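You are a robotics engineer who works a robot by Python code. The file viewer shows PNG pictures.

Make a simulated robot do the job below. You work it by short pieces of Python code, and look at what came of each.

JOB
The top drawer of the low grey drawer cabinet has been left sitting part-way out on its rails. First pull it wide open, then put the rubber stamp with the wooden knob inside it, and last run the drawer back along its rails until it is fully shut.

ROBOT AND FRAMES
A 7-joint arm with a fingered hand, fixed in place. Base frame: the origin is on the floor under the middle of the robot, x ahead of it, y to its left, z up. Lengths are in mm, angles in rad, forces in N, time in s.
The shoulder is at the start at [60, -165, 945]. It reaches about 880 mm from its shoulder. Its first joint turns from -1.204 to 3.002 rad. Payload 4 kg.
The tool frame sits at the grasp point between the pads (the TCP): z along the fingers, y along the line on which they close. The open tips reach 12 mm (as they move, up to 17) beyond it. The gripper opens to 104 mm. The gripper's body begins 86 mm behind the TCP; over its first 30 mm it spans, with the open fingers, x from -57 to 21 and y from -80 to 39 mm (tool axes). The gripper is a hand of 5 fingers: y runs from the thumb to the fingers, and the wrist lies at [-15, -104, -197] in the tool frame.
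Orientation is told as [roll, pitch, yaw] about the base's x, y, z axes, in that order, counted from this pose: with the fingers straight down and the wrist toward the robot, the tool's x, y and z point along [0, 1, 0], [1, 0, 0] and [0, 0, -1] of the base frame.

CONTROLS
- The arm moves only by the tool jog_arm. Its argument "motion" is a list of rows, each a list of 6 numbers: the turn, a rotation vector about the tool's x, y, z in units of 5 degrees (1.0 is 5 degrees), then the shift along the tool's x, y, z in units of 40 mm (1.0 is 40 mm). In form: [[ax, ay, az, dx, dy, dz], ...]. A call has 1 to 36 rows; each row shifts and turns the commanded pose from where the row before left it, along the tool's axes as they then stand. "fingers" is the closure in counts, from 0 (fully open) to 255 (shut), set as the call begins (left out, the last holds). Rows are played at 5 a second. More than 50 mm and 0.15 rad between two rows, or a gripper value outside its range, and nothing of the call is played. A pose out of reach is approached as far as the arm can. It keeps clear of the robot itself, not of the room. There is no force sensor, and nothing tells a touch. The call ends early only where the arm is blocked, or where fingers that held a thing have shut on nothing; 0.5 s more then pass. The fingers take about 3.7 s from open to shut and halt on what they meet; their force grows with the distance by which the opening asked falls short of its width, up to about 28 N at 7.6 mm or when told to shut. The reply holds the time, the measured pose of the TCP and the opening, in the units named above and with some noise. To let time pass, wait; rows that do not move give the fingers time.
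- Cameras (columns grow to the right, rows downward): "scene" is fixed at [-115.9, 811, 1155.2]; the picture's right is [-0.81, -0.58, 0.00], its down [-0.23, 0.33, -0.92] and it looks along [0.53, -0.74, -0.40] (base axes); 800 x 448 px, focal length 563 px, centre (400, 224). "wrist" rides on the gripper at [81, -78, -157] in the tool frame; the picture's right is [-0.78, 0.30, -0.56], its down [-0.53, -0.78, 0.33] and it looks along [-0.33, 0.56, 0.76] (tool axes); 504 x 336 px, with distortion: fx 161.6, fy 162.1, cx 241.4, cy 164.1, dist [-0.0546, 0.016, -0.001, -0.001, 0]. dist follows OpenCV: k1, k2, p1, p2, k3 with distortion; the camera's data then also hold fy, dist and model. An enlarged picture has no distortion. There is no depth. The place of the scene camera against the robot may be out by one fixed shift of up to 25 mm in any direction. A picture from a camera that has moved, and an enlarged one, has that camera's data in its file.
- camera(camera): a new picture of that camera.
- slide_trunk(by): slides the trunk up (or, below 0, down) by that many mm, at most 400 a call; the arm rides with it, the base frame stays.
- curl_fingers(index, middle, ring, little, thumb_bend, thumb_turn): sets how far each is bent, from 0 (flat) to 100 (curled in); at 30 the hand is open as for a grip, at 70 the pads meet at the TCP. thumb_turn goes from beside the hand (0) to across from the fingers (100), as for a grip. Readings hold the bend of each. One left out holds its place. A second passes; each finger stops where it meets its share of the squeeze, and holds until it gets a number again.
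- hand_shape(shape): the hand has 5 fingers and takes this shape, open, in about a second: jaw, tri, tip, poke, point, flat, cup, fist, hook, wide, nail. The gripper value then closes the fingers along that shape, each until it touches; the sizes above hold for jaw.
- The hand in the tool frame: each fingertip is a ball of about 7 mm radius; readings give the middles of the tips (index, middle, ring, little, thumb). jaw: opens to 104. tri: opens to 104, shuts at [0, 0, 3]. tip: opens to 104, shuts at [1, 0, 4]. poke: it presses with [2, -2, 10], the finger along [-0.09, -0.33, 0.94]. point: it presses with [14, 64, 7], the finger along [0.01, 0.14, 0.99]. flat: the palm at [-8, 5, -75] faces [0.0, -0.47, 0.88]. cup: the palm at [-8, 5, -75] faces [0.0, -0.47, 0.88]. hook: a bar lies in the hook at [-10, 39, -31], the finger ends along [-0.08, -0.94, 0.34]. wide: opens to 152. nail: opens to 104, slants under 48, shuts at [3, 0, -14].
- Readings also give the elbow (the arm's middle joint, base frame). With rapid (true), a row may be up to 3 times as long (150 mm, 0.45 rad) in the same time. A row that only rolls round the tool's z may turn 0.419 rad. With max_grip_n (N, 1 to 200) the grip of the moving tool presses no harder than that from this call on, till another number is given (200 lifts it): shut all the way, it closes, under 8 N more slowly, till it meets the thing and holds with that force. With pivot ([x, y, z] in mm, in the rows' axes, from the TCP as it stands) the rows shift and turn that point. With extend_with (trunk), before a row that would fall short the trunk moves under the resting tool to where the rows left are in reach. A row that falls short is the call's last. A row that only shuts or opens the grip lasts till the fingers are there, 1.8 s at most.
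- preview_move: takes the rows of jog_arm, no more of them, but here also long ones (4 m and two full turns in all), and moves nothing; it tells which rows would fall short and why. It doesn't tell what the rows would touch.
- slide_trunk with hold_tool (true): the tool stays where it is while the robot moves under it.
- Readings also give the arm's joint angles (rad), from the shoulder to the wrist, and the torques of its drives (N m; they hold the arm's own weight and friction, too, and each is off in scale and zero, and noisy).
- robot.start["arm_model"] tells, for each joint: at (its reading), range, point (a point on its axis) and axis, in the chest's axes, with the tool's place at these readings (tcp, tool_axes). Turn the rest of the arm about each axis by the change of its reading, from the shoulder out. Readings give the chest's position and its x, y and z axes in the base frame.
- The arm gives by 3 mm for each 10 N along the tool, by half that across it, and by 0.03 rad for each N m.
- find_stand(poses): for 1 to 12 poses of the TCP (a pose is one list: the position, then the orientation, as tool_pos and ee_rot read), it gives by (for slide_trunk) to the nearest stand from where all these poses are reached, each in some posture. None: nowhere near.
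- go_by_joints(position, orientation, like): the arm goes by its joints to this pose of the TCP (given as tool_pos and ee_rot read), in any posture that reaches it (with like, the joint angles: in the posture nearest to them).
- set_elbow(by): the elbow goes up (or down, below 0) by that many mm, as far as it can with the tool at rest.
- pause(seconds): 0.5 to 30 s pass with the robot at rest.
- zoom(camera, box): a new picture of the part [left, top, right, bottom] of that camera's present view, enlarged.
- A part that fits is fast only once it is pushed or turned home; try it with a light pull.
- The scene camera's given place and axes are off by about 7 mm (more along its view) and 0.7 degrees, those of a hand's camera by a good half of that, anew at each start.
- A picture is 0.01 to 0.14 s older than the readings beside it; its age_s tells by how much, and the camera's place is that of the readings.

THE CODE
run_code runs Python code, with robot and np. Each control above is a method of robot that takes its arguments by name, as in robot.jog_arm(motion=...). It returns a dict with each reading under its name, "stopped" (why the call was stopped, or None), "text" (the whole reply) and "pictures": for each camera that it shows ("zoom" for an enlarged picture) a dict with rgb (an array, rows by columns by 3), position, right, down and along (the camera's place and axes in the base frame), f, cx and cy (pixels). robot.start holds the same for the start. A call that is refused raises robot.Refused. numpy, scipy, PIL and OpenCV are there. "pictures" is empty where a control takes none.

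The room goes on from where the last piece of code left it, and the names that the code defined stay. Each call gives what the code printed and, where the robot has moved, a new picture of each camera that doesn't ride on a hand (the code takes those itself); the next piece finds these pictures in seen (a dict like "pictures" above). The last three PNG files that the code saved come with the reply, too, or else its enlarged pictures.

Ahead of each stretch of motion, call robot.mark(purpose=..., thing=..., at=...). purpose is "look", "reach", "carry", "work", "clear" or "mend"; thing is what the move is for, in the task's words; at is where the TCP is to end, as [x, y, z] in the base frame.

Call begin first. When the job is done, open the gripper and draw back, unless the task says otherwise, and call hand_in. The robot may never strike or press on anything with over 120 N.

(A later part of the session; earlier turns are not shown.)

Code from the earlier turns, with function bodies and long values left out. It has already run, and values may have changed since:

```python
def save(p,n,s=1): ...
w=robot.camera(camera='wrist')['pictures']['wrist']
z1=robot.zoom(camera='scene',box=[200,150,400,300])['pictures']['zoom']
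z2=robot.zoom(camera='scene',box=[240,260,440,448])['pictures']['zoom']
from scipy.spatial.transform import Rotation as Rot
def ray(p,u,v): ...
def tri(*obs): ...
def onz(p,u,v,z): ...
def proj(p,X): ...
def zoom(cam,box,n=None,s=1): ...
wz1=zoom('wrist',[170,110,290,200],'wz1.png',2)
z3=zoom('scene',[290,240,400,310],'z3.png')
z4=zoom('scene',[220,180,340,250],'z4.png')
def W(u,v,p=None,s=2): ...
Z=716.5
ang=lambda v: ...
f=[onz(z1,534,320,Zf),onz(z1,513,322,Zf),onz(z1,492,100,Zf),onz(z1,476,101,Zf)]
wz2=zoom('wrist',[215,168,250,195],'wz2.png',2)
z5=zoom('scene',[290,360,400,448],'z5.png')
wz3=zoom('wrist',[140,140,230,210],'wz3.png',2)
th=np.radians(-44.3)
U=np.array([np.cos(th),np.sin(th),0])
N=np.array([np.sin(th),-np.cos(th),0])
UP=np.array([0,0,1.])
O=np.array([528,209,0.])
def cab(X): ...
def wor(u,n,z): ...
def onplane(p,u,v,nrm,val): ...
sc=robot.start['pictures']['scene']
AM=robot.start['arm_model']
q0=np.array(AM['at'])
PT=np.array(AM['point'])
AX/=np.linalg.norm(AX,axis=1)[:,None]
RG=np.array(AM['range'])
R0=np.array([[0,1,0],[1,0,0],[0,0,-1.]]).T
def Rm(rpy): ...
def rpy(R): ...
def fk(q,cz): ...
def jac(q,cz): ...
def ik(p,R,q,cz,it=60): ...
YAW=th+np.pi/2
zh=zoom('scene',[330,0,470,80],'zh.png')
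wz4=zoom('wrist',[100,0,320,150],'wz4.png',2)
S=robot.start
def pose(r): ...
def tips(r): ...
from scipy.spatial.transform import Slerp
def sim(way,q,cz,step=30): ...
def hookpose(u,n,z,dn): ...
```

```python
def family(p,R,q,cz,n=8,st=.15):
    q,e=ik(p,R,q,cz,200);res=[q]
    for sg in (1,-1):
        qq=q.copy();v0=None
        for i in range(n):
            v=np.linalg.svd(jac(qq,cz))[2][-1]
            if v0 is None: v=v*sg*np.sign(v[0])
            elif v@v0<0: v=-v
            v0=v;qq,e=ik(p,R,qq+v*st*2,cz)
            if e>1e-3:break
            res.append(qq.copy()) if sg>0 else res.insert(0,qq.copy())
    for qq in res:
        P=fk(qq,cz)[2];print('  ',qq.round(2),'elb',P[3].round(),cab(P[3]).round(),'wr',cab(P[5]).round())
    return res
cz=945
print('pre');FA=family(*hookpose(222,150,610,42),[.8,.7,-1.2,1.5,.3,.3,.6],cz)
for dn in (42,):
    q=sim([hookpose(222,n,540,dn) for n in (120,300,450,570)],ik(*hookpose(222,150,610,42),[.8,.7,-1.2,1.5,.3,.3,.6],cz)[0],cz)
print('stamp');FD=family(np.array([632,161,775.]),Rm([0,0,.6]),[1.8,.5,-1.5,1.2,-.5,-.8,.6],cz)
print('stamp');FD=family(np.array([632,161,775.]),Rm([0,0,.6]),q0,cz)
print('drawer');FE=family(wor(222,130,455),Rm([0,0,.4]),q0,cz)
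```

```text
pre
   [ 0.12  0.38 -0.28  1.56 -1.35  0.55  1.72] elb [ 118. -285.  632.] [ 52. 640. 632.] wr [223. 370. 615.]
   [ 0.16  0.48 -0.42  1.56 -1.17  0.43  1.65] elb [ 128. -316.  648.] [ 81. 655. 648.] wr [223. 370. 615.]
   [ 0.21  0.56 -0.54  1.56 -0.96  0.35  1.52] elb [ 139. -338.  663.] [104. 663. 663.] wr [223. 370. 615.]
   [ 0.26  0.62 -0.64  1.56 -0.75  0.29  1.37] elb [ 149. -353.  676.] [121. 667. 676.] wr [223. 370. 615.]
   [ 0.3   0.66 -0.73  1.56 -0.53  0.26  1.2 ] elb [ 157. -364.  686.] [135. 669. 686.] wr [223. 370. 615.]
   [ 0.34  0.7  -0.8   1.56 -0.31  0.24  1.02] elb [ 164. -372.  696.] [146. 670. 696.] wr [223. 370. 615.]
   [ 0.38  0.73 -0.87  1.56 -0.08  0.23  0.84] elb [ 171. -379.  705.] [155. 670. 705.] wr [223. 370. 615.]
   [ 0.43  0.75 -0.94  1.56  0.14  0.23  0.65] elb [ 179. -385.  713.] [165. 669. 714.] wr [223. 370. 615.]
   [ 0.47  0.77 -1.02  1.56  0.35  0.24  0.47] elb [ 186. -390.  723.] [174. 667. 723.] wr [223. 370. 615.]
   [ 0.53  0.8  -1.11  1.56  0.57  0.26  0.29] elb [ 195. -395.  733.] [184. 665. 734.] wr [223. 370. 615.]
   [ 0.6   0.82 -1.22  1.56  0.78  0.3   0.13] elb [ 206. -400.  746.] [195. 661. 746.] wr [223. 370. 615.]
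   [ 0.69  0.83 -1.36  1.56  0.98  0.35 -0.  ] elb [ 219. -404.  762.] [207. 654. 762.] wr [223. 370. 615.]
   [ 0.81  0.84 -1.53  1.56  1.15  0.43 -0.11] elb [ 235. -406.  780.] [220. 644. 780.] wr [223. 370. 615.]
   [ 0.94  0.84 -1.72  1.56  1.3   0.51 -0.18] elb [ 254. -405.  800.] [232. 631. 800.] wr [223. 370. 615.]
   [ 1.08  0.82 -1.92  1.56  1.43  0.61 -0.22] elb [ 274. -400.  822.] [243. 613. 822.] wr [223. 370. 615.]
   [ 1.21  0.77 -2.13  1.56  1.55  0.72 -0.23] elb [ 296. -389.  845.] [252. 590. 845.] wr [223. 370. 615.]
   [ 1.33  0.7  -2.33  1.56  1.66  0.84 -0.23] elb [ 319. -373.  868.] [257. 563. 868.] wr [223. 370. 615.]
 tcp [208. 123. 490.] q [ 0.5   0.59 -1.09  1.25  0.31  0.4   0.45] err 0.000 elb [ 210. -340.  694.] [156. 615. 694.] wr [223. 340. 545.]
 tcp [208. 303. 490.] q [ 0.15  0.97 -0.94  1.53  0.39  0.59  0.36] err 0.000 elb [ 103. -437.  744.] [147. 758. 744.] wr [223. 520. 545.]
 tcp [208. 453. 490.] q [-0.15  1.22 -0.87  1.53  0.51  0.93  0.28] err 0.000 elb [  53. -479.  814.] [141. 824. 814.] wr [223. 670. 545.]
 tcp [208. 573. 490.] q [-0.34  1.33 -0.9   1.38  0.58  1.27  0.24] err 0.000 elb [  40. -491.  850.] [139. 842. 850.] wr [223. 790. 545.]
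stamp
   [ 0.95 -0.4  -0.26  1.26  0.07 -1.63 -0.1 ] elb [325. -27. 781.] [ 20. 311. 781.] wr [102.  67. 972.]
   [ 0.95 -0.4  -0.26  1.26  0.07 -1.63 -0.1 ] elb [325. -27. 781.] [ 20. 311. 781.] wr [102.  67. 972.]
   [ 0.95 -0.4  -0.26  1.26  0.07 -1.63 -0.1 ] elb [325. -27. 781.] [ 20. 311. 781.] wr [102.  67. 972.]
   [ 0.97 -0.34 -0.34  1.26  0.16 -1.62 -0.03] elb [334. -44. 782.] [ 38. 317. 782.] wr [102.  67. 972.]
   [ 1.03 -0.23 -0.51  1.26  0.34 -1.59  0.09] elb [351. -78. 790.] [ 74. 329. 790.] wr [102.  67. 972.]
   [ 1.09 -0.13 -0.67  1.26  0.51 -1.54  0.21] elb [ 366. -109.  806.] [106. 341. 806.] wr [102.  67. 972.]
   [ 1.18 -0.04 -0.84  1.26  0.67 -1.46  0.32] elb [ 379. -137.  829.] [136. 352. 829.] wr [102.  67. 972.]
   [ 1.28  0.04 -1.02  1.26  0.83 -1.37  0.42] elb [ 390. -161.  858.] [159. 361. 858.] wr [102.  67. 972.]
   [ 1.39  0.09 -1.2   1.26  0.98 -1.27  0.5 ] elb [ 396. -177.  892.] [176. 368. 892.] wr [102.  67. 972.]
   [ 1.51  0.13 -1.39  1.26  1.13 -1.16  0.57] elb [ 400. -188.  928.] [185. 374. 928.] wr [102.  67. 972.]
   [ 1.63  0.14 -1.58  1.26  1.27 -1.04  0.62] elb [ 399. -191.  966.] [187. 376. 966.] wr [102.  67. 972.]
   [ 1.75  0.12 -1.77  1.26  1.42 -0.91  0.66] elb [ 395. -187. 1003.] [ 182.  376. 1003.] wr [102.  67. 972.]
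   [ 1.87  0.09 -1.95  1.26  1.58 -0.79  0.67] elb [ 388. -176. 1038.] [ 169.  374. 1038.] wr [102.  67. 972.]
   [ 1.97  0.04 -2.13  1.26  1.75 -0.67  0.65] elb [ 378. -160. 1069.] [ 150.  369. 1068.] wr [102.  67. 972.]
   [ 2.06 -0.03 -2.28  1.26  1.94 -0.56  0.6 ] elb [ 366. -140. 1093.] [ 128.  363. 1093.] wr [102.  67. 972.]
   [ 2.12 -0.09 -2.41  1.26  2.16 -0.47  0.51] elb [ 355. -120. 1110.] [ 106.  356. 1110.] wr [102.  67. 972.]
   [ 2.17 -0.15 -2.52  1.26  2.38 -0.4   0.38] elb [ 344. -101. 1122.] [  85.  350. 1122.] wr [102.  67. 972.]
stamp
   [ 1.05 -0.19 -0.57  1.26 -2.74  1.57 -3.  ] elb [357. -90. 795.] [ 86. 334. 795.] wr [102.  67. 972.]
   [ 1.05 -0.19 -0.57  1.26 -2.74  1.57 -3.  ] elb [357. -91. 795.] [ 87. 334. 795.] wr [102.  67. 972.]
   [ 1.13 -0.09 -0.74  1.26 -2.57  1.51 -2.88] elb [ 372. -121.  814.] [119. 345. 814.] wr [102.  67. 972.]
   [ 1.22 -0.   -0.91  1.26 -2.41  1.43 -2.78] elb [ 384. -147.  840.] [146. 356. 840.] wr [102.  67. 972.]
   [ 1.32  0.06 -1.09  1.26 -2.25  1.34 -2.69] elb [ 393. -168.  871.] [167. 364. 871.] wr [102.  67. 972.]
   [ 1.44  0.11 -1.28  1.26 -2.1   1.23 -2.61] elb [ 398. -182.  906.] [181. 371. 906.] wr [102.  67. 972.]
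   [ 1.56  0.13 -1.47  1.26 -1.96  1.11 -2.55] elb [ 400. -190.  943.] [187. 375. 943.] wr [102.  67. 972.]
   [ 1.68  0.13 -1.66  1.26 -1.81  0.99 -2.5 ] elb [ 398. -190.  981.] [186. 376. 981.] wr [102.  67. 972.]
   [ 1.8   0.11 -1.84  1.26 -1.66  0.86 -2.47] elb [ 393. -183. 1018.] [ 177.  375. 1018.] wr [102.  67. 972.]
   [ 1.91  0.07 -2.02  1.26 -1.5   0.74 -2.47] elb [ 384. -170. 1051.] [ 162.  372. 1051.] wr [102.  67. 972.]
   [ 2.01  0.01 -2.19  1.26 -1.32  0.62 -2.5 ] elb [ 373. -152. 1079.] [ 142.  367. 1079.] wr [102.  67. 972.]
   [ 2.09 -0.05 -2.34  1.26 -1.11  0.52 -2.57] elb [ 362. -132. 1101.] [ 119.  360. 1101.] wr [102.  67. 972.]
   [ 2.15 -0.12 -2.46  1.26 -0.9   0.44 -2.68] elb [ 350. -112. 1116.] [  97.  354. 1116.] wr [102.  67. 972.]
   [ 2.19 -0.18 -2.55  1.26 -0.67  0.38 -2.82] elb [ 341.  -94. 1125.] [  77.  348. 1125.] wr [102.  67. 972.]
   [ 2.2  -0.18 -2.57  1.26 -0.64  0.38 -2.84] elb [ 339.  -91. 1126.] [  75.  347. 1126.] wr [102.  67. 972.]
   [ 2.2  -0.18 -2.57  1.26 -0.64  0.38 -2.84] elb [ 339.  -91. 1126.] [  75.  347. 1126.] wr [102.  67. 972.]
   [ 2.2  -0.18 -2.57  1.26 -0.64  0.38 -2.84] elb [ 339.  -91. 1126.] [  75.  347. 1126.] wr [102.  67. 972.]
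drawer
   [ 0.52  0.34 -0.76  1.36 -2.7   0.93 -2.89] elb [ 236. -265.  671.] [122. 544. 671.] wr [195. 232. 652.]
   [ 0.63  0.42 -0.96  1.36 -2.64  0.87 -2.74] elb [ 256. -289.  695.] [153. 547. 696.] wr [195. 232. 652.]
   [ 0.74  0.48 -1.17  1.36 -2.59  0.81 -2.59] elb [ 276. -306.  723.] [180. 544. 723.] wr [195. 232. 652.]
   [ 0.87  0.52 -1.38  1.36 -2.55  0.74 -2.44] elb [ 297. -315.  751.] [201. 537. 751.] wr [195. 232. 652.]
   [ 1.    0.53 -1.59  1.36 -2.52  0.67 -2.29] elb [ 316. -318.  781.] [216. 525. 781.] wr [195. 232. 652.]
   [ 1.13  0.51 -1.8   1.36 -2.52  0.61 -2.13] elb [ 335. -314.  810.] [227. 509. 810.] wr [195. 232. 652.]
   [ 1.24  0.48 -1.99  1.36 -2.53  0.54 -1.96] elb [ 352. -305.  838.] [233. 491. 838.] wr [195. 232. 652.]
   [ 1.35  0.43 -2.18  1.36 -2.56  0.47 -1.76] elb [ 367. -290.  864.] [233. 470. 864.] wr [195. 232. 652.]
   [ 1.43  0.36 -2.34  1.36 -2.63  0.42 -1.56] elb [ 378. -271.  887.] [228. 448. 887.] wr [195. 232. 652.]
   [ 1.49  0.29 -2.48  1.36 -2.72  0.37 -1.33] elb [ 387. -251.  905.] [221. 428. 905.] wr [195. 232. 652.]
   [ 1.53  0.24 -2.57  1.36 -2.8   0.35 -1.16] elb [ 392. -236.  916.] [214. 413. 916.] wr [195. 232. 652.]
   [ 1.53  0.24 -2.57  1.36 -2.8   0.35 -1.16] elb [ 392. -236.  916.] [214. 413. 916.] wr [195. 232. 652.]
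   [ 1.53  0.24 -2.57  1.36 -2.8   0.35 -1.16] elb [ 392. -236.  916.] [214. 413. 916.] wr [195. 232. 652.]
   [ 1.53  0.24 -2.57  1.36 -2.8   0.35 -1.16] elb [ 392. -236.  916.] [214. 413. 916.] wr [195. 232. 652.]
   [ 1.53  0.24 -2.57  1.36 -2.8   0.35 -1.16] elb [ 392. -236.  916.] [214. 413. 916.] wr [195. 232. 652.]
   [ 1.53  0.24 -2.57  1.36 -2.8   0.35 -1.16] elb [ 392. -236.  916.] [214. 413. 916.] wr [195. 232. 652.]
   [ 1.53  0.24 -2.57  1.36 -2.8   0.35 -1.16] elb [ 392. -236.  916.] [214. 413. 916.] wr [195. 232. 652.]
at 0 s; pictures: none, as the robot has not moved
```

```python
print('rear corner',cab(onz(*W(232,345,p=wz4),0)),cab(onz(*W(218,314,p=wz4),0)),cab(onz(*W(340,336,p=wz4),Z)))
def rows_between(seq,p,R):
    rows=[]
    for p2,R2 in seq:
        rows.append([float(x) for x in np.r_[np.degrees(Rot.from_matrix(R.T@R2).as_rotvec())/5,R.T@(p2-p)/40]]);p,R=p2,R2
    return rows
def CP(u,n,z,dn=90,yaw=None): return wor(u,n,z),Rm([0,-np.radians(90-dn),YAW if yaw is None else yaw])
cmdP,cmdR=pose(S)
for dn,off,zz in ((45,0,538),(60,0,538),(85,50,520)):
    seq=[CP(212,170+off,620,dn)]+[CP(212,n+off,zz,dn) for n in (120,200,300,350,400,450,500,550)]
    r=robot.preview_move(motion=rows_between(seq,cmdP,cmdR));print(dn,r['text'])
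print(r.keys())
for cz in (945,845,745,645):
  for dn,off,zz in ((50,0,538),(85,50,520)):
    print(cz,dn)
    sim([CP(212,170+off,620,dn)]+[CP(212,n+off,zz,dn) for n in (120,300,420,520)],q0,cz)
```

```text
rear corner [  132.9 -1018.5     0. ] [  124.8 -1089.2     0. ] [   6.4 -363.4  716.5]
45 every row is in reach
fingertips at the last pose, as now bent (base frame): [[320.0, -297.0, 577.0], [333.0, -308.0, 577.0], [344.0, -322.0, 580.0], [344.0, -343.0, 592.0], [266.0, -361.0, 495.0]]
60 every row is in reach
fingertips at the last pose, as now bent (base frame): [[327.0, -291.0, 564.0], [340.0, -301.0, 564.0], [350.0, -315.0, 567.0], [353.0, -333.0, 583.0], [260.0, -368.0, 506.0]]
85 would fall short: row 6, 7, 8, 9 (row 6: joint 3, 7 at its end (1 is at the shoulder); short by 10.0 mm and 0.0 rad; another posture of the arm reaches the last pose; with extend_with the robot looks for a place from which the rows are in reach)
fingertips at the last pose, as now bent (base frame): [[296.0, -322.0, 522.0], [309.0, -333.0, 521.0], [321.0, -345.0, 525.0], [329.0, -358.0, 544.0], [219.0, -409.0, 513.0]]
dict_keys(['stopped', 'text', 'would fall short', 'fingertips at the last pose, as now bent (base frame)', 'pictures'])
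945 50
 tcp [212. 170. 620.] q [ 0.68  0.95 -1.16  1.8  -2.86  0.01 -2.41] err 0.015 elb [ 200. -430.  784.] [212. 687. 784.] wr [227. 377. 704.]
 tcp [212. 120. 538.] q [ 0.64  0.71 -1.18  1.47 -2.86 -0.11 -2.53] err 0.000 elb [ 228. -372.  733.] [191. 625. 733.] wr [227. 327. 622.]
 tcp [212. 300. 538.] q [ 0.19  1.11 -0.9   1.77 -2.8  -0.31 -2.63] err 0.000 elb [ 104. -462.  784.] [165. 776. 784.] wr [227. 507. 622.]
 tcp [212. 420. 538.] q [-0.21  1.35 -0.71  1.8  -2.61 -0.61 -2.82] err 0.000 elb [  58. -494.  858.] [154. 832. 858.] wr [227. 627. 622.]
 tcp [212. 520. 538.] q [-0.45  1.54 -0.74  1.72 -2.43 -0.96 -2.96] err 0.000 elb [  64. -504.  918.] [166. 835. 918.] wr [227. 727. 622.]
945 85
 tcp [212. 220. 620.] q [ 1.77  0.86 -2.28  1.9  -2.1   0.32 -2.53] err 0.000 elb [ 292. -412.  980.] [265. 609. 980.] wr [227. 341. 807.]
 tcp [212. 170. 520.] q [ 1.44  0.67 -2.14  1.6  -2.3   0.25 -2.42] err 0.000 elb [ 333. -363.  900.] [260. 545. 900.] wr [227. 291. 707.]
 tcp [212. 350. 520.] q [ 1.44  1.18 -2.22  1.96 -2.5   0.19 -2.53] err 0.000 elb [ 202. -473.  914.] [243. 716. 914.] wr [227. 471. 707.]
 tcp [212. 470. 520.] q [ 2.65  2.39 -2.57  1.93 -1.61  1.07 -3.  ] err 1.148 elb [ -37. -406.  725.] [ 25. 835. 725.] wr [288. 656. 767.]
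 tcp [212. 570. 520.] q [ 2.44  2.39 -2.57  1.91 -1.58  1.1  -3.  ] err 1.262 elb [ -82. -404.  749.] [ -8. 865. 749.] wr [261. 692. 720.]
845 50
 tcp [212. 170. 620.] q [ 1.05  1.08 -1.39  1.98 -2.86  0.13 -2.16] err 0.000 elb [ 217. -455.  760.] [241. 692. 760.] wr [227. 377. 704.]
 tcp [212. 120. 538.] q [ 0.83  0.85 -1.25  1.73 -2.86  0.07 -2.35] err 0.000 elb [ 242. -407.  688.] [225. 640. 688.] wr [227. 327. 622.]
 tcp [212. 300. 538.] q [ 0.2   1.29 -0.78  2.02 -2.81 -0.16 -2.46] err 0.000 elb [  96. -487.  742.] [177. 800. 742.] wr [227. 507. 622.]
 tcp [212. 420. 538.] q [-0.34  1.72 -0.61  2.06 -2.19 -0.68 -3.  ] err 0.006 elb [  89. -502.  877.] [183. 816. 877.] wr [227. 627. 622.]
 tcp [212. 520. 538.] q [-0.16  1.87 -1.07  1.98 -2.26 -1.03 -3.  ] err 0.004 elb [  83. -495.  926.] [173. 815. 926.] wr [227. 727. 622.]
845 85
 tcp [212. 220. 620.] q [ 1.81  0.98 -1.99  1.98 -1.73  0.6  -2.85] err 0.000 elb [ 260. -438.  886.] [260. 650. 886.] wr [227. 341. 807.]
 tcp [212. 170. 520.] q [ 1.59  0.78 -2.02  1.77 -1.97  0.44 -2.69] err 0.000 elb [ 314. -392.  841.] [266. 580. 841.] wr [227. 291. 707.]
 tcp [212. 350. 520.] q [ 1.74  1.33 -2.24  2.14 -1.92  0.4  -3.  ] err 0.003 elb [ 159. -491.  849.] [224. 759. 849.] wr [227. 471. 707.]
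 tcp [212. 470. 520.] q [ 2.07  1.83 -2.46  2.2  -1.55  0.66 -3.  ] err 0.685 elb [   1. -496.  795.] [115. 873. 795.] wr [234. 587. 711.]
 tcp [212. 570. 520.] q [ 2.43  2.4  -2.34  2.13 -1.57  1.32 -3.  ] err 1.041 elb [ -86. -405.  654.] [-11. 869. 654.] wr [245. 684. 714.]
745 50
 tcp [212. 170. 620.] q [ 1.7   1.12 -1.86  2.06 -2.82  0.15 -1.89] err 0.000 elb [ 226. -462.  761.] [252. 691. 761.] wr [227. 377. 704.]
 tcp [212. 120. 538.] q [ 1.21  0.95 -1.5   1.88 -2.86  0.17 -2.09] err 0.000 elb [ 262. -429.  672.] [255. 642. 672.] wr [227. 327. 622.]
 tcp [212. 300. 538.] q [ 0.65  1.49 -1.05  2.2  -2.79 -0.08 -2.24] err 0.000 elb [  96. -502.  715.] [187. 811. 715.] wr [227. 507. 622.]
 tcp [212. 420. 538.] q [ 0.34  1.91 -1.06  2.23 -2.31 -0.58 -2.72] err 0.000 elb [  37. -491.  840.] [137. 844. 840.] wr [227. 627. 622.]
 tcp [212. 520. 538.] q [ 0.31  2.11 -1.3   2.15 -2.39 -0.96 -2.73] err 0.000 elb [  17. -467.  897.] [106. 840. 896.] wr [227. 727. 622.]
745 85
 tcp [212. 220. 620.] q [ 1.87  1.01 -1.74  1.97 -1.53  0.86 -2.94] err 0.000 elb [ 250. -442.  799.] [256. 660. 799.] wr [227. 341. 807.]
 tcp [212. 170. 520.] q [ 1.68  0.86 -1.83  1.85 -1.75  0.67 -2.84] err 0.000 elb [ 297. -409.  767.] [266. 604. 767.] wr [227. 291. 707.]
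 tcp [212. 350. 520.] q [ 1.87  1.43 -2.02  2.23 -1.63  0.69 -3.  ] err 0.143 elb [ 126. -499.  756.] [206. 787. 756.] wr [227. 471. 708.]
 tcp [212. 470. 520.] q [ 2.47  2.01 -2.37  2.3  -1.52  1.15 -3.  ] err 0.555 elb [ -10. -478.  633.] [ 95. 868. 633.] wr [231. 588. 710.]
 tcp [212. 570. 520.] q [ 2.84  2.49 -2.17  2.23 -1.57  1.86 -3.  ] err 0.805 elb [  -5. -383.  492.] [ 32. 796. 492.] wr [237. 686. 712.]
645 50
 tcp [212. 170. 620.] q [ 2.03  1.1  -1.94  2.06 -1.91  0.21 -2.58] err 0.000 elb [ 216. -460.  715.] [243. 697. 715.] wr [227. 377. 704.]
 tcp [212. 120. 538.] q [ 1.58  0.98 -1.65  1.95 -2.43  0.23 -2.28] err 0.000 elb [ 266. -436.  646.] [263. 644. 646.] wr [227. 327. 622.]
 tcp [212. 300. 538.] q [ 2.24  1.57 -2.28  2.13 -2.86 -0.3  -0.91] err 1.239 elb [  80. -505.  644.] [178. 823. 644.] wr [272. 517. 632.]
 tcp [212. 420. 538.] q [ 0.75  2.05 -1.09  2.31 -2.71 -0.48 -2.07] err 0.000 elb [ -29. -475.  754.] [ 79. 878. 754.] wr [227. 627. 622.]
 tcp [212. 520. 538.] q [ 0.8   2.28 -1.33  2.22 -2.74 -0.85 -2.14] err 0.000 elb [ -86. -434.  792.] [ 10. 890. 792.] wr [227. 727. 622.]
645 85
 tcp [212. 220. 620.] q [ 1.95  0.96 -1.55  1.87 -1.37  1.09 -2.98] err 0.000 elb [ 256. -433.  723.] [253. 649. 723.] wr [227. 341. 807.]
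 tcp [212. 170. 520.] q [ 1.78  0.87 -1.66  1.84 -1.57  0.89 -2.92] err 0.000 elb [ 291. -411.  693.] [263. 609. 693.] wr [227. 291. 707.]
 tcp [212. 350. 520.] q [ 1.63  1.43 -1.42  2.22 -1.43  1.   -3.  ] err 0.139 elb [ 127. -498.  652.] [207. 786. 652.] wr [227. 471. 708.]
 tcp [212. 470. 520.] q [ 2.71  1.92 -2.26  2.29 -1.34  1.39 -3.  ] err 0.394 elb [  29. -489.  547.] [131. 848. 547.] wr [229. 589. 709.]
 tcp [212. 570. 520.] q [ 2.97  2.3  -2.11  2.25 -1.37  2.01 -3.  ] err 0.557 elb [  34. -431.  434.] [ 93. 803. 434.] wr [230. 683. 698.]
at 0 s; pictures: scene
```

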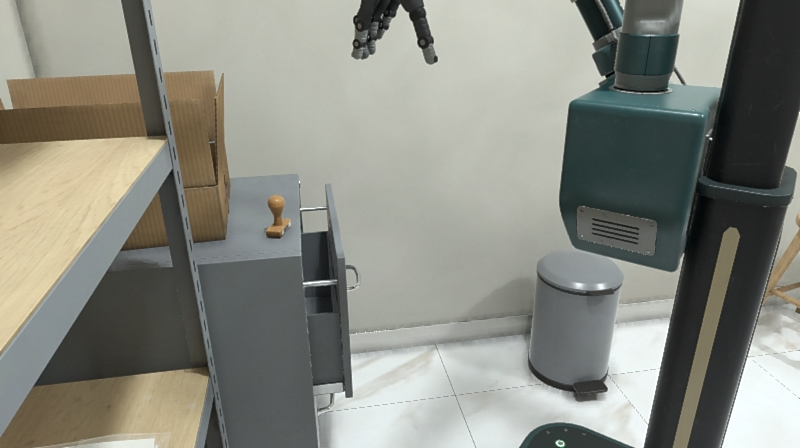

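```python
from scipy.ndimage import gaussian_filter1d
def plan(way,p,R,v=45,w=.12,blend=40,acc=12,vend=None):
    """polyline through way with rounded corners and eased speed -> list of poses (one per row)"""
    Ps=[p]+[x[0] for x in way];Rs=[R]+[x[1] for x in way];k=v/w
    L=np.r_[0,np.cumsum([max(np.linalg.norm(Ps[i+1]-Ps[i]),k*Rot.from_matrix(Rs[i+1]@Rs[i].T).magnitude(),1e-3) for i in range(len(way))])]
    s=np.linspace(0,L[-1],int(L[-1]*2)+3)
    P=np.stack([np.interp(s,L,[x[i] for x in Ps]) for i in range(3)],1)
    RV=(Slerp(L,Rot.from_matrix(Rs))(s)*Rot.from_matrix(R).inv()).as_rotvec()
    X=np.c_[P,RV]
    if len(way)>1 and blend>0:
        m=min(len(s)-1,int(blend*8))
        Xp=np.pad(X,((m,m),(0,0)),mode='reflect',reflect_type='odd')
        X=gaussian_filter1d(Xp,blend*2,axis=0,mode='nearest')[m:-m]
    d=np.diff(X,axis=0);S_=np.r_[0,np.cumsum(np.maximum(np.linalg.norm(d[:,:3],axis=1),k*np.linalg.norm(d[:,3:],axis=1)))]
    dec=vend or acc
    for n in range(1,400):
        i=np.arange(n);st=np.minimum(v,np.minimum(acc*(i+.7),dec*(n-i-.3)))
        if st.sum()>=S_[-1]:break
    ss=np.cumsum(st)/st.sum()*S_[-1]
    Y=np.stack([np.interp(ss,S_,X[:,j]) for j in range(6)],1)
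    seq=[(y[:3],Rot.from_rotvec(y[3:]).as_matrix()@R) for y in Y]
    seq[-1]=(np.array(Ps[-1],float),Rs[-1])
    return seq
LOG=[]
def show(r):
    p,R=pose(r)
    print('t',r['time_s'],'stopped',r['stopped'],'cab',cab(p),'lag',(cab(p)-cab(cmdP)).round(1),'rot err',Rot.from_matrix(cmdR.T@R).as_rotvec().round(3),'grip',r['grip_width'],'bend',r['bend'])
    print('  q',r['joint angles'],'tau',r['joint torques'],'elb',cab(r['elbow']),'cz',r['chest position'][2])
def play(seq,**kw):
    global cmdP,cmdR,last
    r=robot.jog_arm(motion=rows_between(seq,cmdP,cmdR),**kw)
    cmdP,cmdR=seq[-1];last=r;LOG.append((cmdP,cmdR,r));show(r)
    if r['stopped'] or 'short' in r['text']: print(r['text'])
    return r
def prev(seq): return robot.preview_move(motion=rows_between(seq,cmdP,cmdR))['text'].split('\n')[0]
def mark(pu,thing,p): robot.mark(purpose=pu,thing=thing,at=[round(float(x),1) for x in p])
cmdP=np.array(S['tool_pos'],float);cmdR=Rm([0,0,0])
seq=plan([CP(150,255,720,55),CP(210,172,590,45)],cmdP,cmdR,blend=50)
print(len(seq),[cab(x[0]).round().tolist() for x in seq])
pv=prev(seq+[CP(210,n,538,45) for n in (120,160,200,250,300,350,400,450,500,550)]);print(pv)
if 'every row' in pv:
    mark('reach','handle of the top drawer',wor(210,118,538))
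    r=play(seq,fingers=165)
    print(r['fingertips'])
    w1=robot.camera(camera='wrist')['pictures']['wrist'];save(w1,'w1.png',2)
    z6=zoom('scene',[310,220,460,320],'z6.png')
```

```text
17 [[-120.0, 152.0, 1058.0], [-108.0, 156.0, 1043.0], [-89.0, 164.0, 1018.0], [-62.0, 174.0, 985.0], [-35.0, 184.0, 951.0], [-8.0, 195.0, 917.0], [19.0, 205.0, 884.0], [46.0, 215.0, 850.0], [73.0, 226.0, 816.0], [100.0, 235.0, 782.0], [127.0, 242.0, 746.0], [151.0, 238.0, 709.0], [171.0, 223.0, 673.0], [188.0, 202.0, 638.0], [200.0, 186.0, 612.0], [207.0, 176.0, 596.0], [210.0, 172.0, 590.0]]
would fall short: row 8, 9, 10, 11, 12, 13 (row 8: joint 4 at its end (1 is at the shoulder); short by 27.0 mm and 0.052 rad; another posture of the arm reaches the last pose; with extend_with the robot looks for a place from which the rows are in reach)
at 0 s; pictures: scene
```

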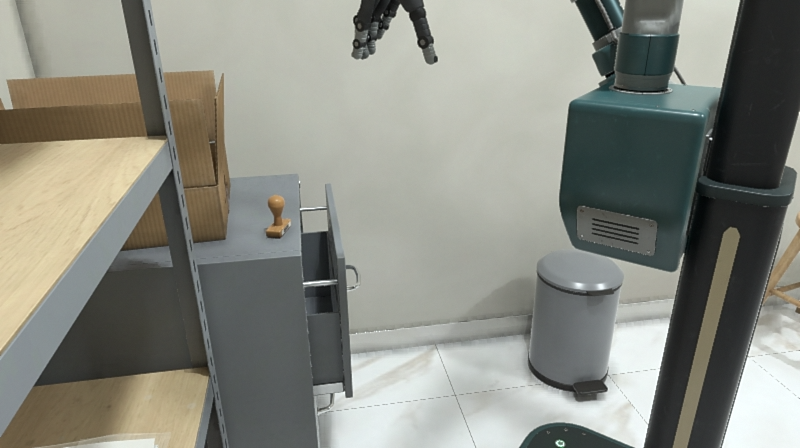

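```python
for via in [(185,195,740,62),(195,190,740,66),(200,185,760,70),(180,190,680,55)]:
    seq=plan([CP(*via),CP(210,168,586,45)],cmdP,cmdR,blend=50)
    pv=prev(seq+[CP(210,n,538,45) for n in (120,160,200,250,300,350,400,450,500,550)]);print(via,len(seq),pv)
    if 'every row' in pv:break
if 'every row' in pv:
    print([cab(x[0]).round().tolist() for x in seq])
    mark('reach','handle of the top drawer',wor(210,118,538))
    r=play(seq,fingers=165)
    print(r['fingertips'])
    w1=robot.camera(camera='wrist')['pictures']['wrist'];save(w1,'w1.png',2)
    z6=zoom('scene',[310,220,460,320],'z6.png')
```

```text
(185, 195, 740, 62) 17 every row is in reach
[[-120.0, 151.0, 1059.0], [-106.0, 153.0, 1044.0], [-84.0, 156.0, 1021.0], [-54.0, 160.0, 990.0], [-24.0, 165.0, 958.0], [6.0, 169.0, 927.0], [37.0, 173.0, 895.0], [67.0, 178.0, 863.0], [97.0, 182.0, 832.0], [127.0, 186.0, 800.0], [155.0, 190.0, 766.0], [178.0, 189.0, 728.0], [192.0, 185.0, 686.0], [200.0, 178.0, 644.0], [206.0, 173.0, 613.0], [209.0, 169.0, 594.0], [210.0, 168.0, 586.0]]
t 4.7 stopped None cab [207.1 169.1 586.3] lag [-2.9  1.1  0.3] rot err [ 0.    -0.003  0.001] grip 36.4 bend [56.0, 56.0, 56.0, 56.0, 56.0, 100.0]
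  q [0.499, 0.864, -1.03, 1.702, -2.726, -0.124, -2.681] tau [10.5, 5.15, 6.99, 5.16, -0.05, -0.94, -0.03] elb [186.6 687.9 741.5] cz 944.3
[[6.3, 25.0, 4.5], [-11.0, 25.6, 4.0], [-26.6, 25.7, 0.3], [-41.5, 27.7, -12.5], [-0.3, -26.4, 2.9]]
at 5 s; pictures: scene, w1.png, z6.png
```

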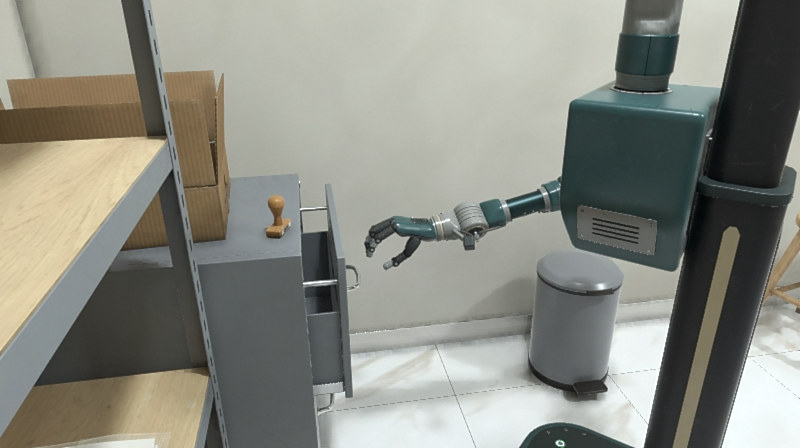

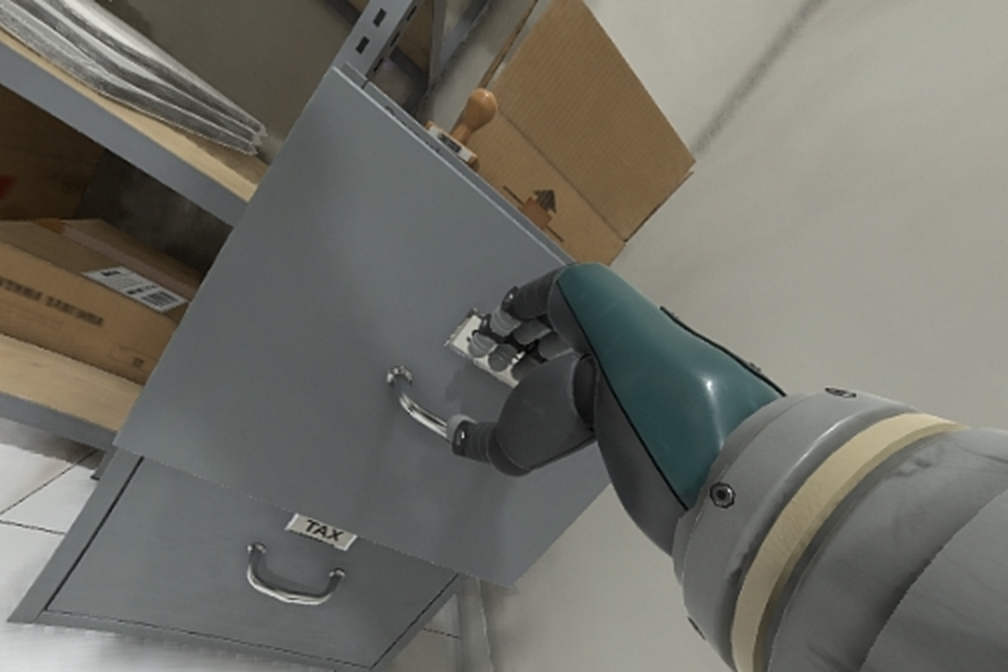

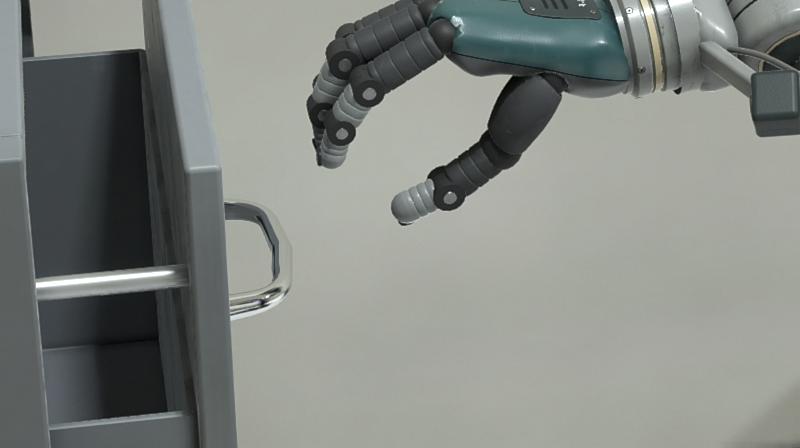

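```python
r1=last
print([proj(z6,t).round() for t in tips(r1)])
wa=zoom('wrist',[180,150,285,235],'wa.png',2)
wb=zoom('wrist',[155,20,275,100],'wb.png',2)
wc=zoom('wrist',[40,200,280,320],'wc.png',2)
print([(proj(wa,t)*2+.5).round() for t in tips(r1)])
print([(proj(wz1,t)*2+.5).round() for t in tips(S)],[(proj(w,t)*2+.5).round() for t in tips(S)])
```

```text
[array([342., 163.]), array([337., 146.]), array([338., 126.]), array([349.,  93.]), array([417., 214.])]
[array([576., 185.]), array([659., 234.]), array([741., 274.]), array([860., 290.]), array([511., 501.])]
[array([651., 334.]), array([719., 385.]), array([792., 421.]), array([918., 439.]), array([ 457., 1009.])] [array([500., 311.]), array([519., 325.]), array([539., 335.]), array([573., 340.]), array([448., 494.])]
at 5 s; pictures: wa.png, wb.png, wc.png
```

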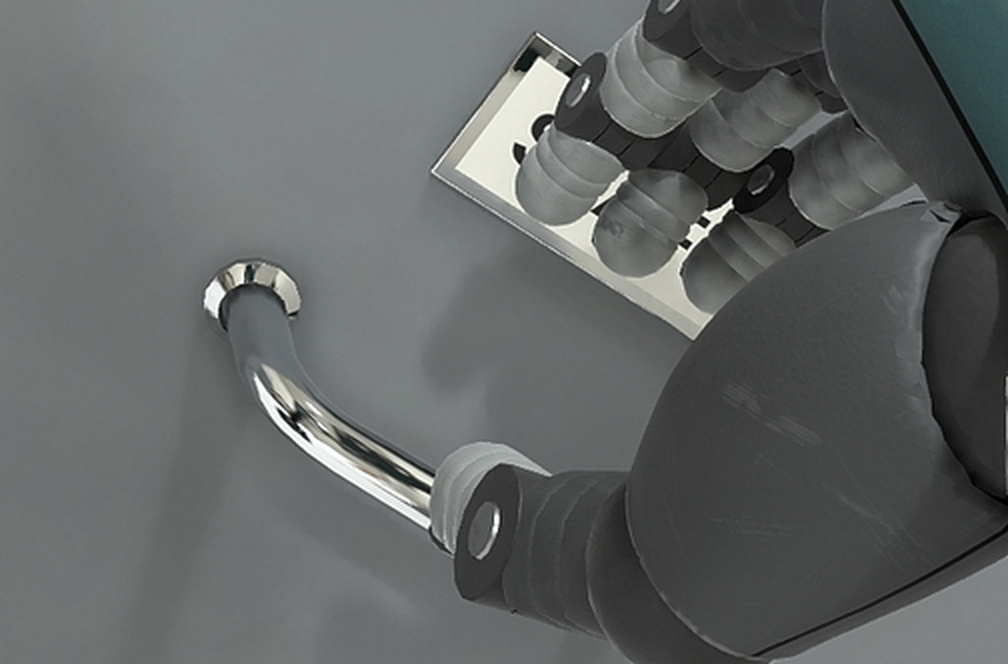

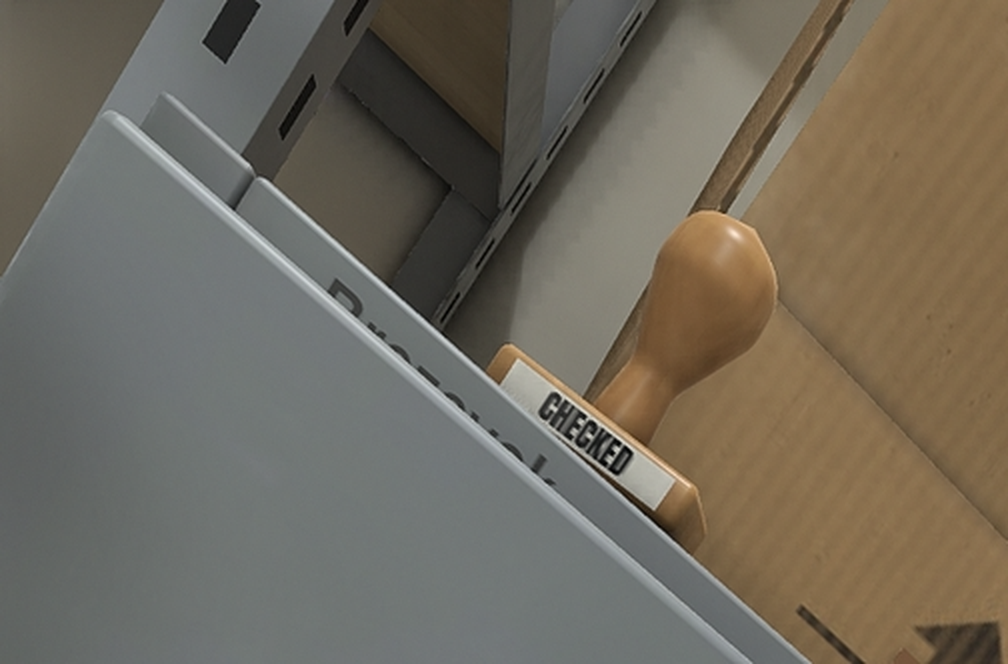

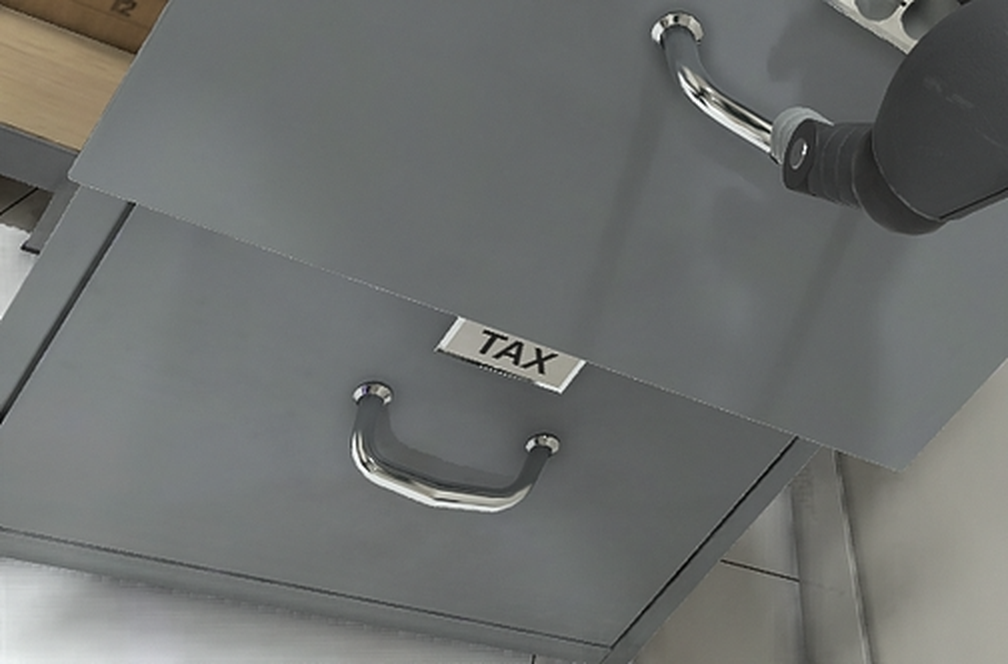

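```python
from scipy.optimize import least_squares
def corr(p,x):
    is_s=np.linalg.norm(np.array(p['position'])-sc['position'])<1
    c=x[:6] if is_s else x[6:12]
    A=np.array([p['right'],p['down'],p['along']]).T
    A2=A@Rot.from_rotvec(c[3:]).as_matrix()
    q=dict(p);q['position']=np.array(p['position'])+A@c[:3];q['right'],q['down'],q['along']=A2.T
    return q
def model(x):
    ox,oy,t,Wd,H,m,nf,zt,zb,hw,zh_,ku,kn,kz,bn=x[12:]
    u=np.array([np.cos(t),np.sin(t),0]);n=np.array([np.sin(t),-np.cos(t),0])
    P=lambda a,b,c:np.array([ox,oy,0])+a*u+b*n+c*UP
    return dict(C=P(0,0,H),C2=P(Wd,0,H),C0=P(0,0,0),F1=P(m,nf,zt),F2=P(m,nf,zb),F3=P(Wd-m,nf,zb),F4=P(Wd-m,nf,zt),P1=P(Wd/2-hw,nf+1,zh_),P2=P(Wd/2+hw,nf+1,zh_),K=P(ku,kn,kz),B=P(Wd/2,bn,zh_))
OBS=[('C',W(273,374)),('C',(z3,118,98)),('C',W(163,91,wb)),('C2',(z1,395,71)),('C0',W(298,528,wz3)),
('F1',W(351,532)),('F1',(z3,400,110)),('F1',W(103,112,wb)),('F2',W(165,644)),('F2',(z5,441,189)),('F2',W(68,179,wc)),('F3',W(900,471,wc)),('F4',(z1,492,100)),
('K',W(490,225)),('K',(z4,375,150)),('K',W(716,272,wb)),('P1',W(282,365,wz2)),('P1',W(252,300,wa)),('P2',W(694,240,wz2)),('B',W(565,472,wz2)),('B',(z3,488,228))]
t0,t1=tips(S),tips(r1)
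KN=[(t0[0],(zh,160,305)),(t0[4],(zh,568,333)),(t1[0],(z6,333,156)),(t1[4],(z6,405,208)),(t1[0],W(558,185,wa)),(t1[1],W(636,234,wa)),(t1[2],W(719,276,wa)),(t0[0],W(625,327)),(t0[1],W(692,377)),(t0[2],W(768,412))]
def res(x):
    M=model(x);out=[]
    for X,o in [(M[k],o) for k,o in OBS]+KN:
        oo,d=ray(corr(o[0],x),o[1],o[2]);out+=list(np.cross(X-oo,d)/(.7+np.linalg.norm(X-oo)/1200))
    return np.r_[out,x[:3]/15,x[3:6]/.012,x[6:9]/4,x[9:12]/.007]
x0=np.r_[np.zeros(12),528,209,th,445,716.5,23,78,694.5,381,53,540,107,-38,775,120]
sol=least_squares(res,x0,x_scale=np.r_[[1]*3,[.001]*3,[1]*3,[.001]*3,1,1,.001,[1]*12]);XS=sol.x
np.set_printoptions(suppress=True,linewidth=160)
print(XS[:12].round(4));print(dict(zip('ox oy t W H m nf zt zb hw zh ku kn kz bn'.split(),XS[12:].round(2).tolist())),np.degrees(XS[14]))
print(np.linalg.norm(sol.fun[:-12].reshape(-1,3),axis=1).round(1))
print({k:cab(v).tolist() for k,v in model(XS).items()})
```

```text
[ -1.6619   4.1674 -22.4403   0.0012   0.0068   0.0153   2.9348  -0.1243  -0.452   -0.0034   0.0057   0.0026]
{'ox': 535.31, 'oy': 201.48, 't': -0.79, 'W': 467.33, 'H': 708.93, 'm': 24.8, 'nf': 80.66, 'zt': 684.6, 'zb': 358.37, 'hw': 54.95, 'zh': 528.65, 'ku': 105.14, 'kn': -38.8, 'kz': 773.15, 'bn': 121.81} -45.13663305486481
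[0.7 0.9 0.2 0.3 0.4 0.2 0.6 0.6 0.4 0.3 0.7 0.4 0.8 0.3 1.1 0.6 1.1 0.1 0.8 0.6 0.3 0.6 0.7 0.3 0.7 1.5 0.8 1.3 1.  1.4 1.2]
{'C': [10.5, 0.3, 708.9], 'C2': [477.8, 7.1, 708.9], 'C0': [10.5, 0.3, 0.0], 'F1': [34.1, 81.3, 684.6], 'F2': [34.1, 81.3, 358.4], 'F3': [451.8, 87.4, 358.4], 'F4': [451.8, 87.4, 684.6], 'P1': [188.0, 84.5, 528.6], 'P2': [297.9, 86.1, 528.6], 'K': [116.2, -37.0, 773.2], 'B': [242.3, 125.5, 528.6]}
at 5 s; pictures: none, as the robot has not moved
```

```python
th=XS[14];O=np.array([XS[12],XS[13],0]);U=np.array([np.cos(th),np.sin(th),0]);N=np.array([np.sin(th),-np.cos(th),0]);YAW=th+np.pi/2
C=lambda p:corr(p,XS)
for q in [(372,394),(542,444),(610,645),(133,204),(797,438),(0,528)]: print(q,cab(onplane(*W(*q,p=C(wc)),N,0)))
print('lower post tri',cab(tri(W(372,394,C(wc)),(C(z5),262,264))[0]))
for q in [(420,496),(310,430)]: print('bar',cab(onplane(*W(*q,p=C(wa)),N,121)),cab(onz(*W(*q,p=C(wa)),528.6)))
for q in [(415,500),(565,472),(680,418),(558,447),(573,497),(320,380),(668,280)]: print('handle',q,cab(onz(*W(*q,p=C(wz2)),528.6)))
print('label',cab(onplane(*W(432,172,C(wa)),N,82)),cab(onplane(*W(535,32,C(wa)),N,82)))
print('now',cab(r1['tool_pos']),[cab(t).tolist() for t in t1])
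ui=cab(t1[0])[0];um=cab(t1[1])[0]
print('index DIP,PIP',cab(onplane(C(z6),342,134,U,ui-8)),cab(onplane(C(z6),369,93,U,ui-9)),'middle',cab(onplane(C(z6),322,115,U,um-8)),cab(onplane(C(z6),345,65,U,um-9)),'outer',cab(onplane(C(z6),306,103,U,um)))
```

```text
(372, 394) [179.   -0.  193.8]
(542, 444) [289.3   0.  194.3]
(610, 645) [443.6  -0.   25.3]
(133, 204) [ 23.4  -0.  266.8]
(797, 438) [446.9  -0.  265.8]
(0, 528) [51.3  0.  23.8]
lower post tri [178.3   2.1 195.6]
bar [220.5 121.  527.9] [219.9 122.2 528.6]
bar [193.9 121.  529.3] [194.4 119.7 528.6]
handle (415, 500) [197.4 117.3 528.6]
handle (565, 472) [234.8 121.7 528.6]
handle (680, 418) [267.9 118.6 528.6]
handle (558, 447) [235.2 116.3 528.6]
handle (573, 497) [234.5 127.2 528.6]
handle (320, 380) [185.2  88.2 528.6]
handle (668, 280) [277.4  89.4 528.6]
label [193.6  82.  574.3] [193.1  82.  611.8]
now [199.1 166.  586.3] [[192.5, 145.2, 600.8], [209.8, 144.9, 601.6], [225.4, 147.3, 604.3], [240.4, 154.7, 614.8], [199.6, 182.6, 565.6]]
index DIP,PIP [184.5 149.4 616.7] [183.5 163.1 638. ] middle [201.8 141.8 619.5] [200.8 153.9 645.9] outer [209.8 134.9 622.9]
at 5 s; pictures: none, as the robot has not moved
```

```python
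cmdP=np.array(r1['tool_pos'],float)
G=CP(221,119.5,524,45)
mark('reach','handle of the top drawer',G[0])
seq=plan([CP(219,138,548,45),G],cmdP,cmdR,v=25,blend=8,acc=8,vend=5)
print(len(seq),prev(seq))
r=play(seq,fingers=185)
z7=zoom('scene',[310,240,410,300],'z7.png')
wd=zoom('wrist',[180,140,300,230],'wd.png',2)
print([cab(t).tolist() for t in tips(r)])
```

```text
7 every row is in reach
t 6.6 stopped None cab [222.6 119.7 524.1] lag [1.6 0.2 0.1] rot err [ 0.001  0.003 -0.001] grip 29.1 bend [59.0, 59.0, 59.0, 59.0, 59.0, 100.0]
  q [0.621, 0.684, -1.185, 1.353, -2.686, -0.286, -2.714] tau [12.78, 3.47, 6.77, 4.38, 0.03, -1.1, -0.05] elb [180.4 621.1 725.8] cz 945.4
[[215.9, 101.4, 535.8], [233.1, 101.0, 536.3], [249.2, 103.8, 539.7], [264.1, 111.3, 549.3], [222.8, 133.1, 506.9]]
at 7 s; pictures: scene, z7.png, wd.png
```

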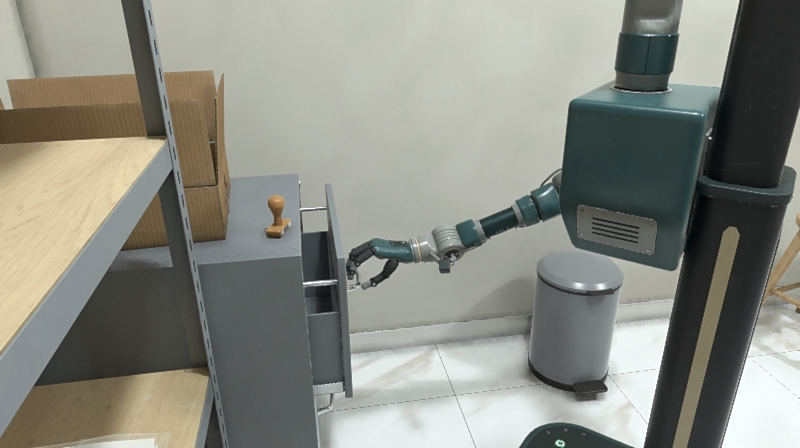

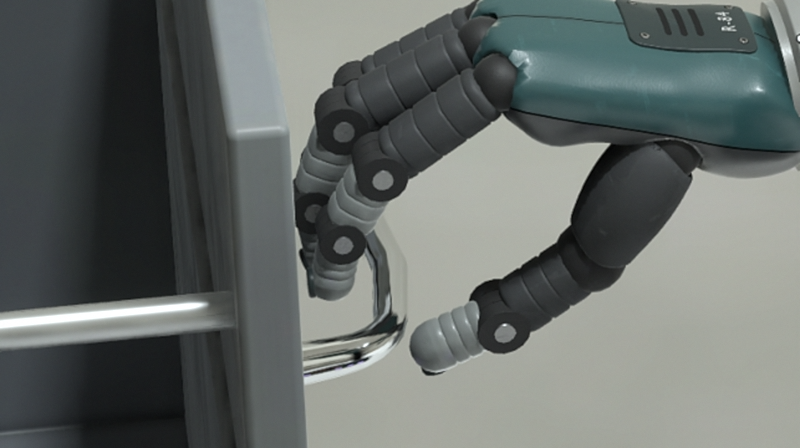

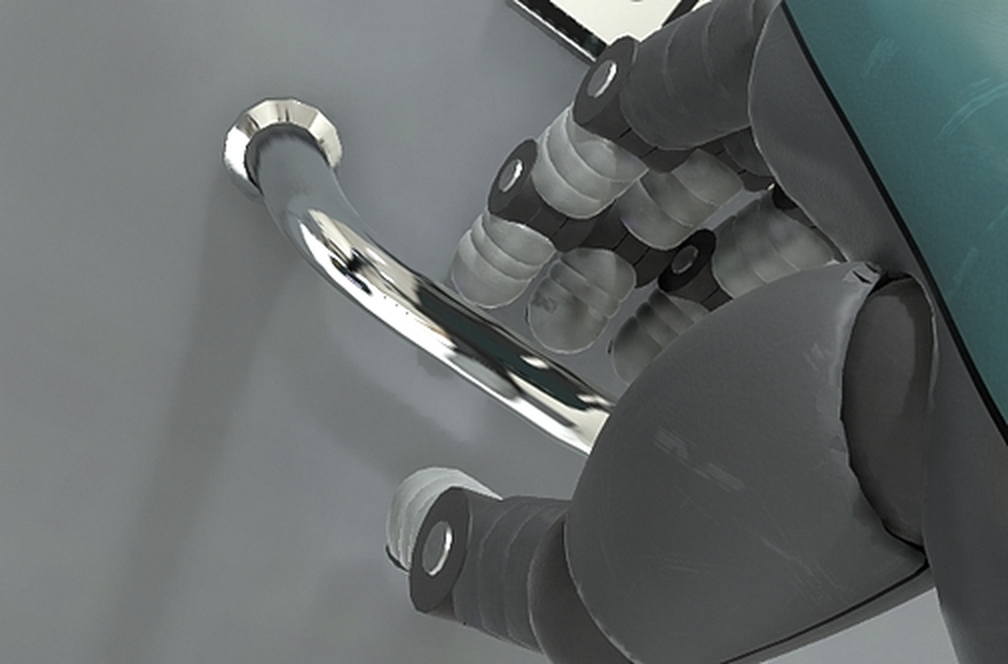

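```python
print('bar',cab(onplane(*W(500,370,C(wd)),N,121)),'post',cab(onplane(*W(282,152,C(wd)),N,82)))
r=play([CP(221,119.5,522.5,45)],fingers=255)
print(r['fingertips'])
z7=zoom('scene',[310,240,410,300],'z7.png')
wd=zoom('wrist',[180,140,300,230],'wd.png',2)
print([cab(t).tolist() for t in tips(r)])
```

```text
bar [219.9 121.  529.1] post [178.5  82.  530. ]
t 7.2 stopped None cab [221.8 119.  521.4] lag [ 0.8 -0.5 -1.1] rot err [ 0.001  0.003 -0.001] grip 18.2 bend [63.0, 64.0, 64.0, 64.0, 63.0, 100.0]
  q [0.62, 0.681, -1.185, 1.347, -2.688, -0.288, -2.716] tau [12.69, 3.97, 6.43, 4.59, 0.08, -0.98, 0.01] elb [182.  619.3 723.7] cz 945.4
[[6.1, 15.7, 4.2], [-11.2, 16.1, 4.1], [-26.7, 15.0, 0.2], [-42.6, 17.5, -13.2], [0.4, -15.8, 3.0]]
[[215.7, 105.0, 529.5], [233.0, 104.7, 529.8], [248.5, 108.2, 531.8], [264.4, 115.8, 543.0], [221.4, 128.1, 508.1]]
at 8 s; pictures: scene, z7.png, wd.png
```

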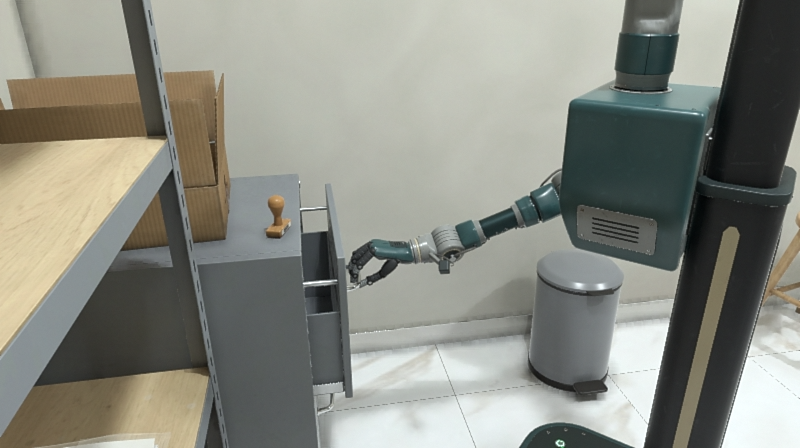

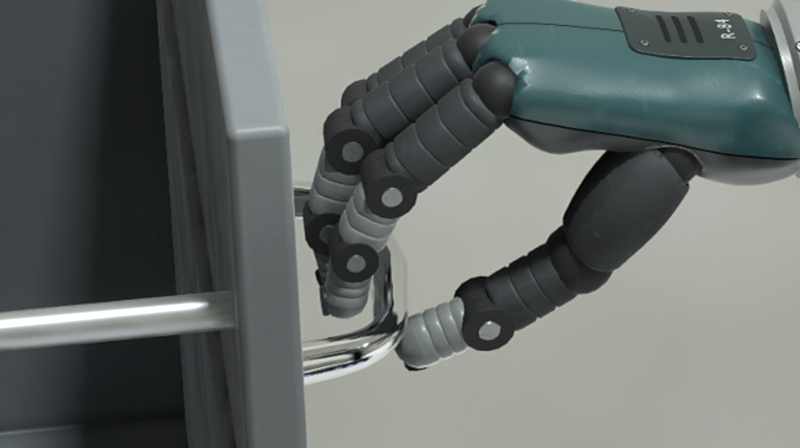

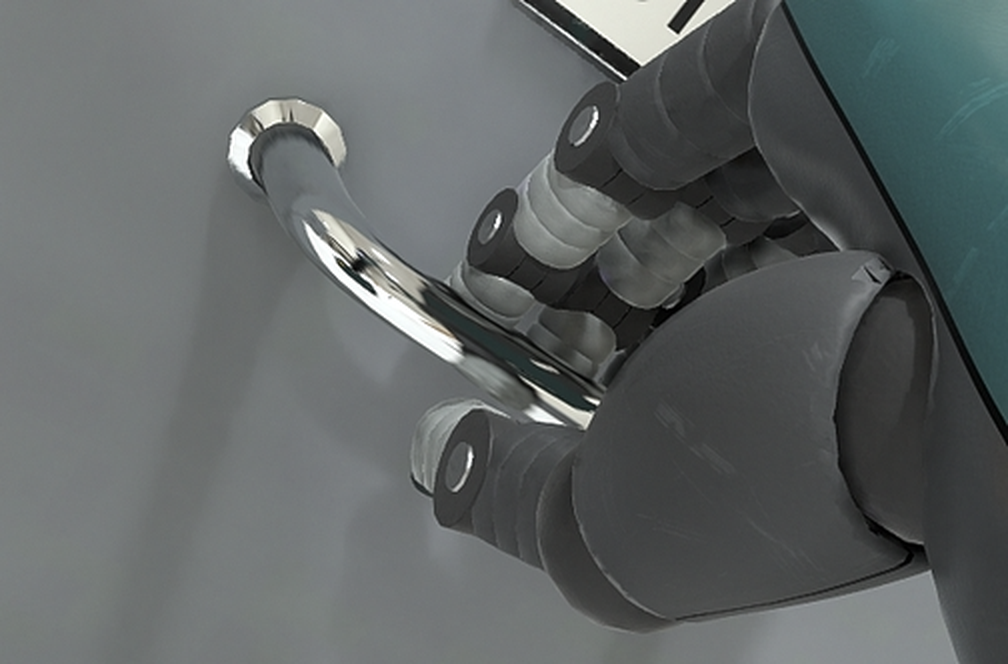

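```python
r=robot.camera(camera='wrist');print(r['text'])
z7=zoom('scene',[310,240,410,300],'z7.png')
wd=zoom('wrist',[180,140,300,230],'wd.png',2)
```

```text
taken
at 8 s; pictures: z7.png, wd.png
```

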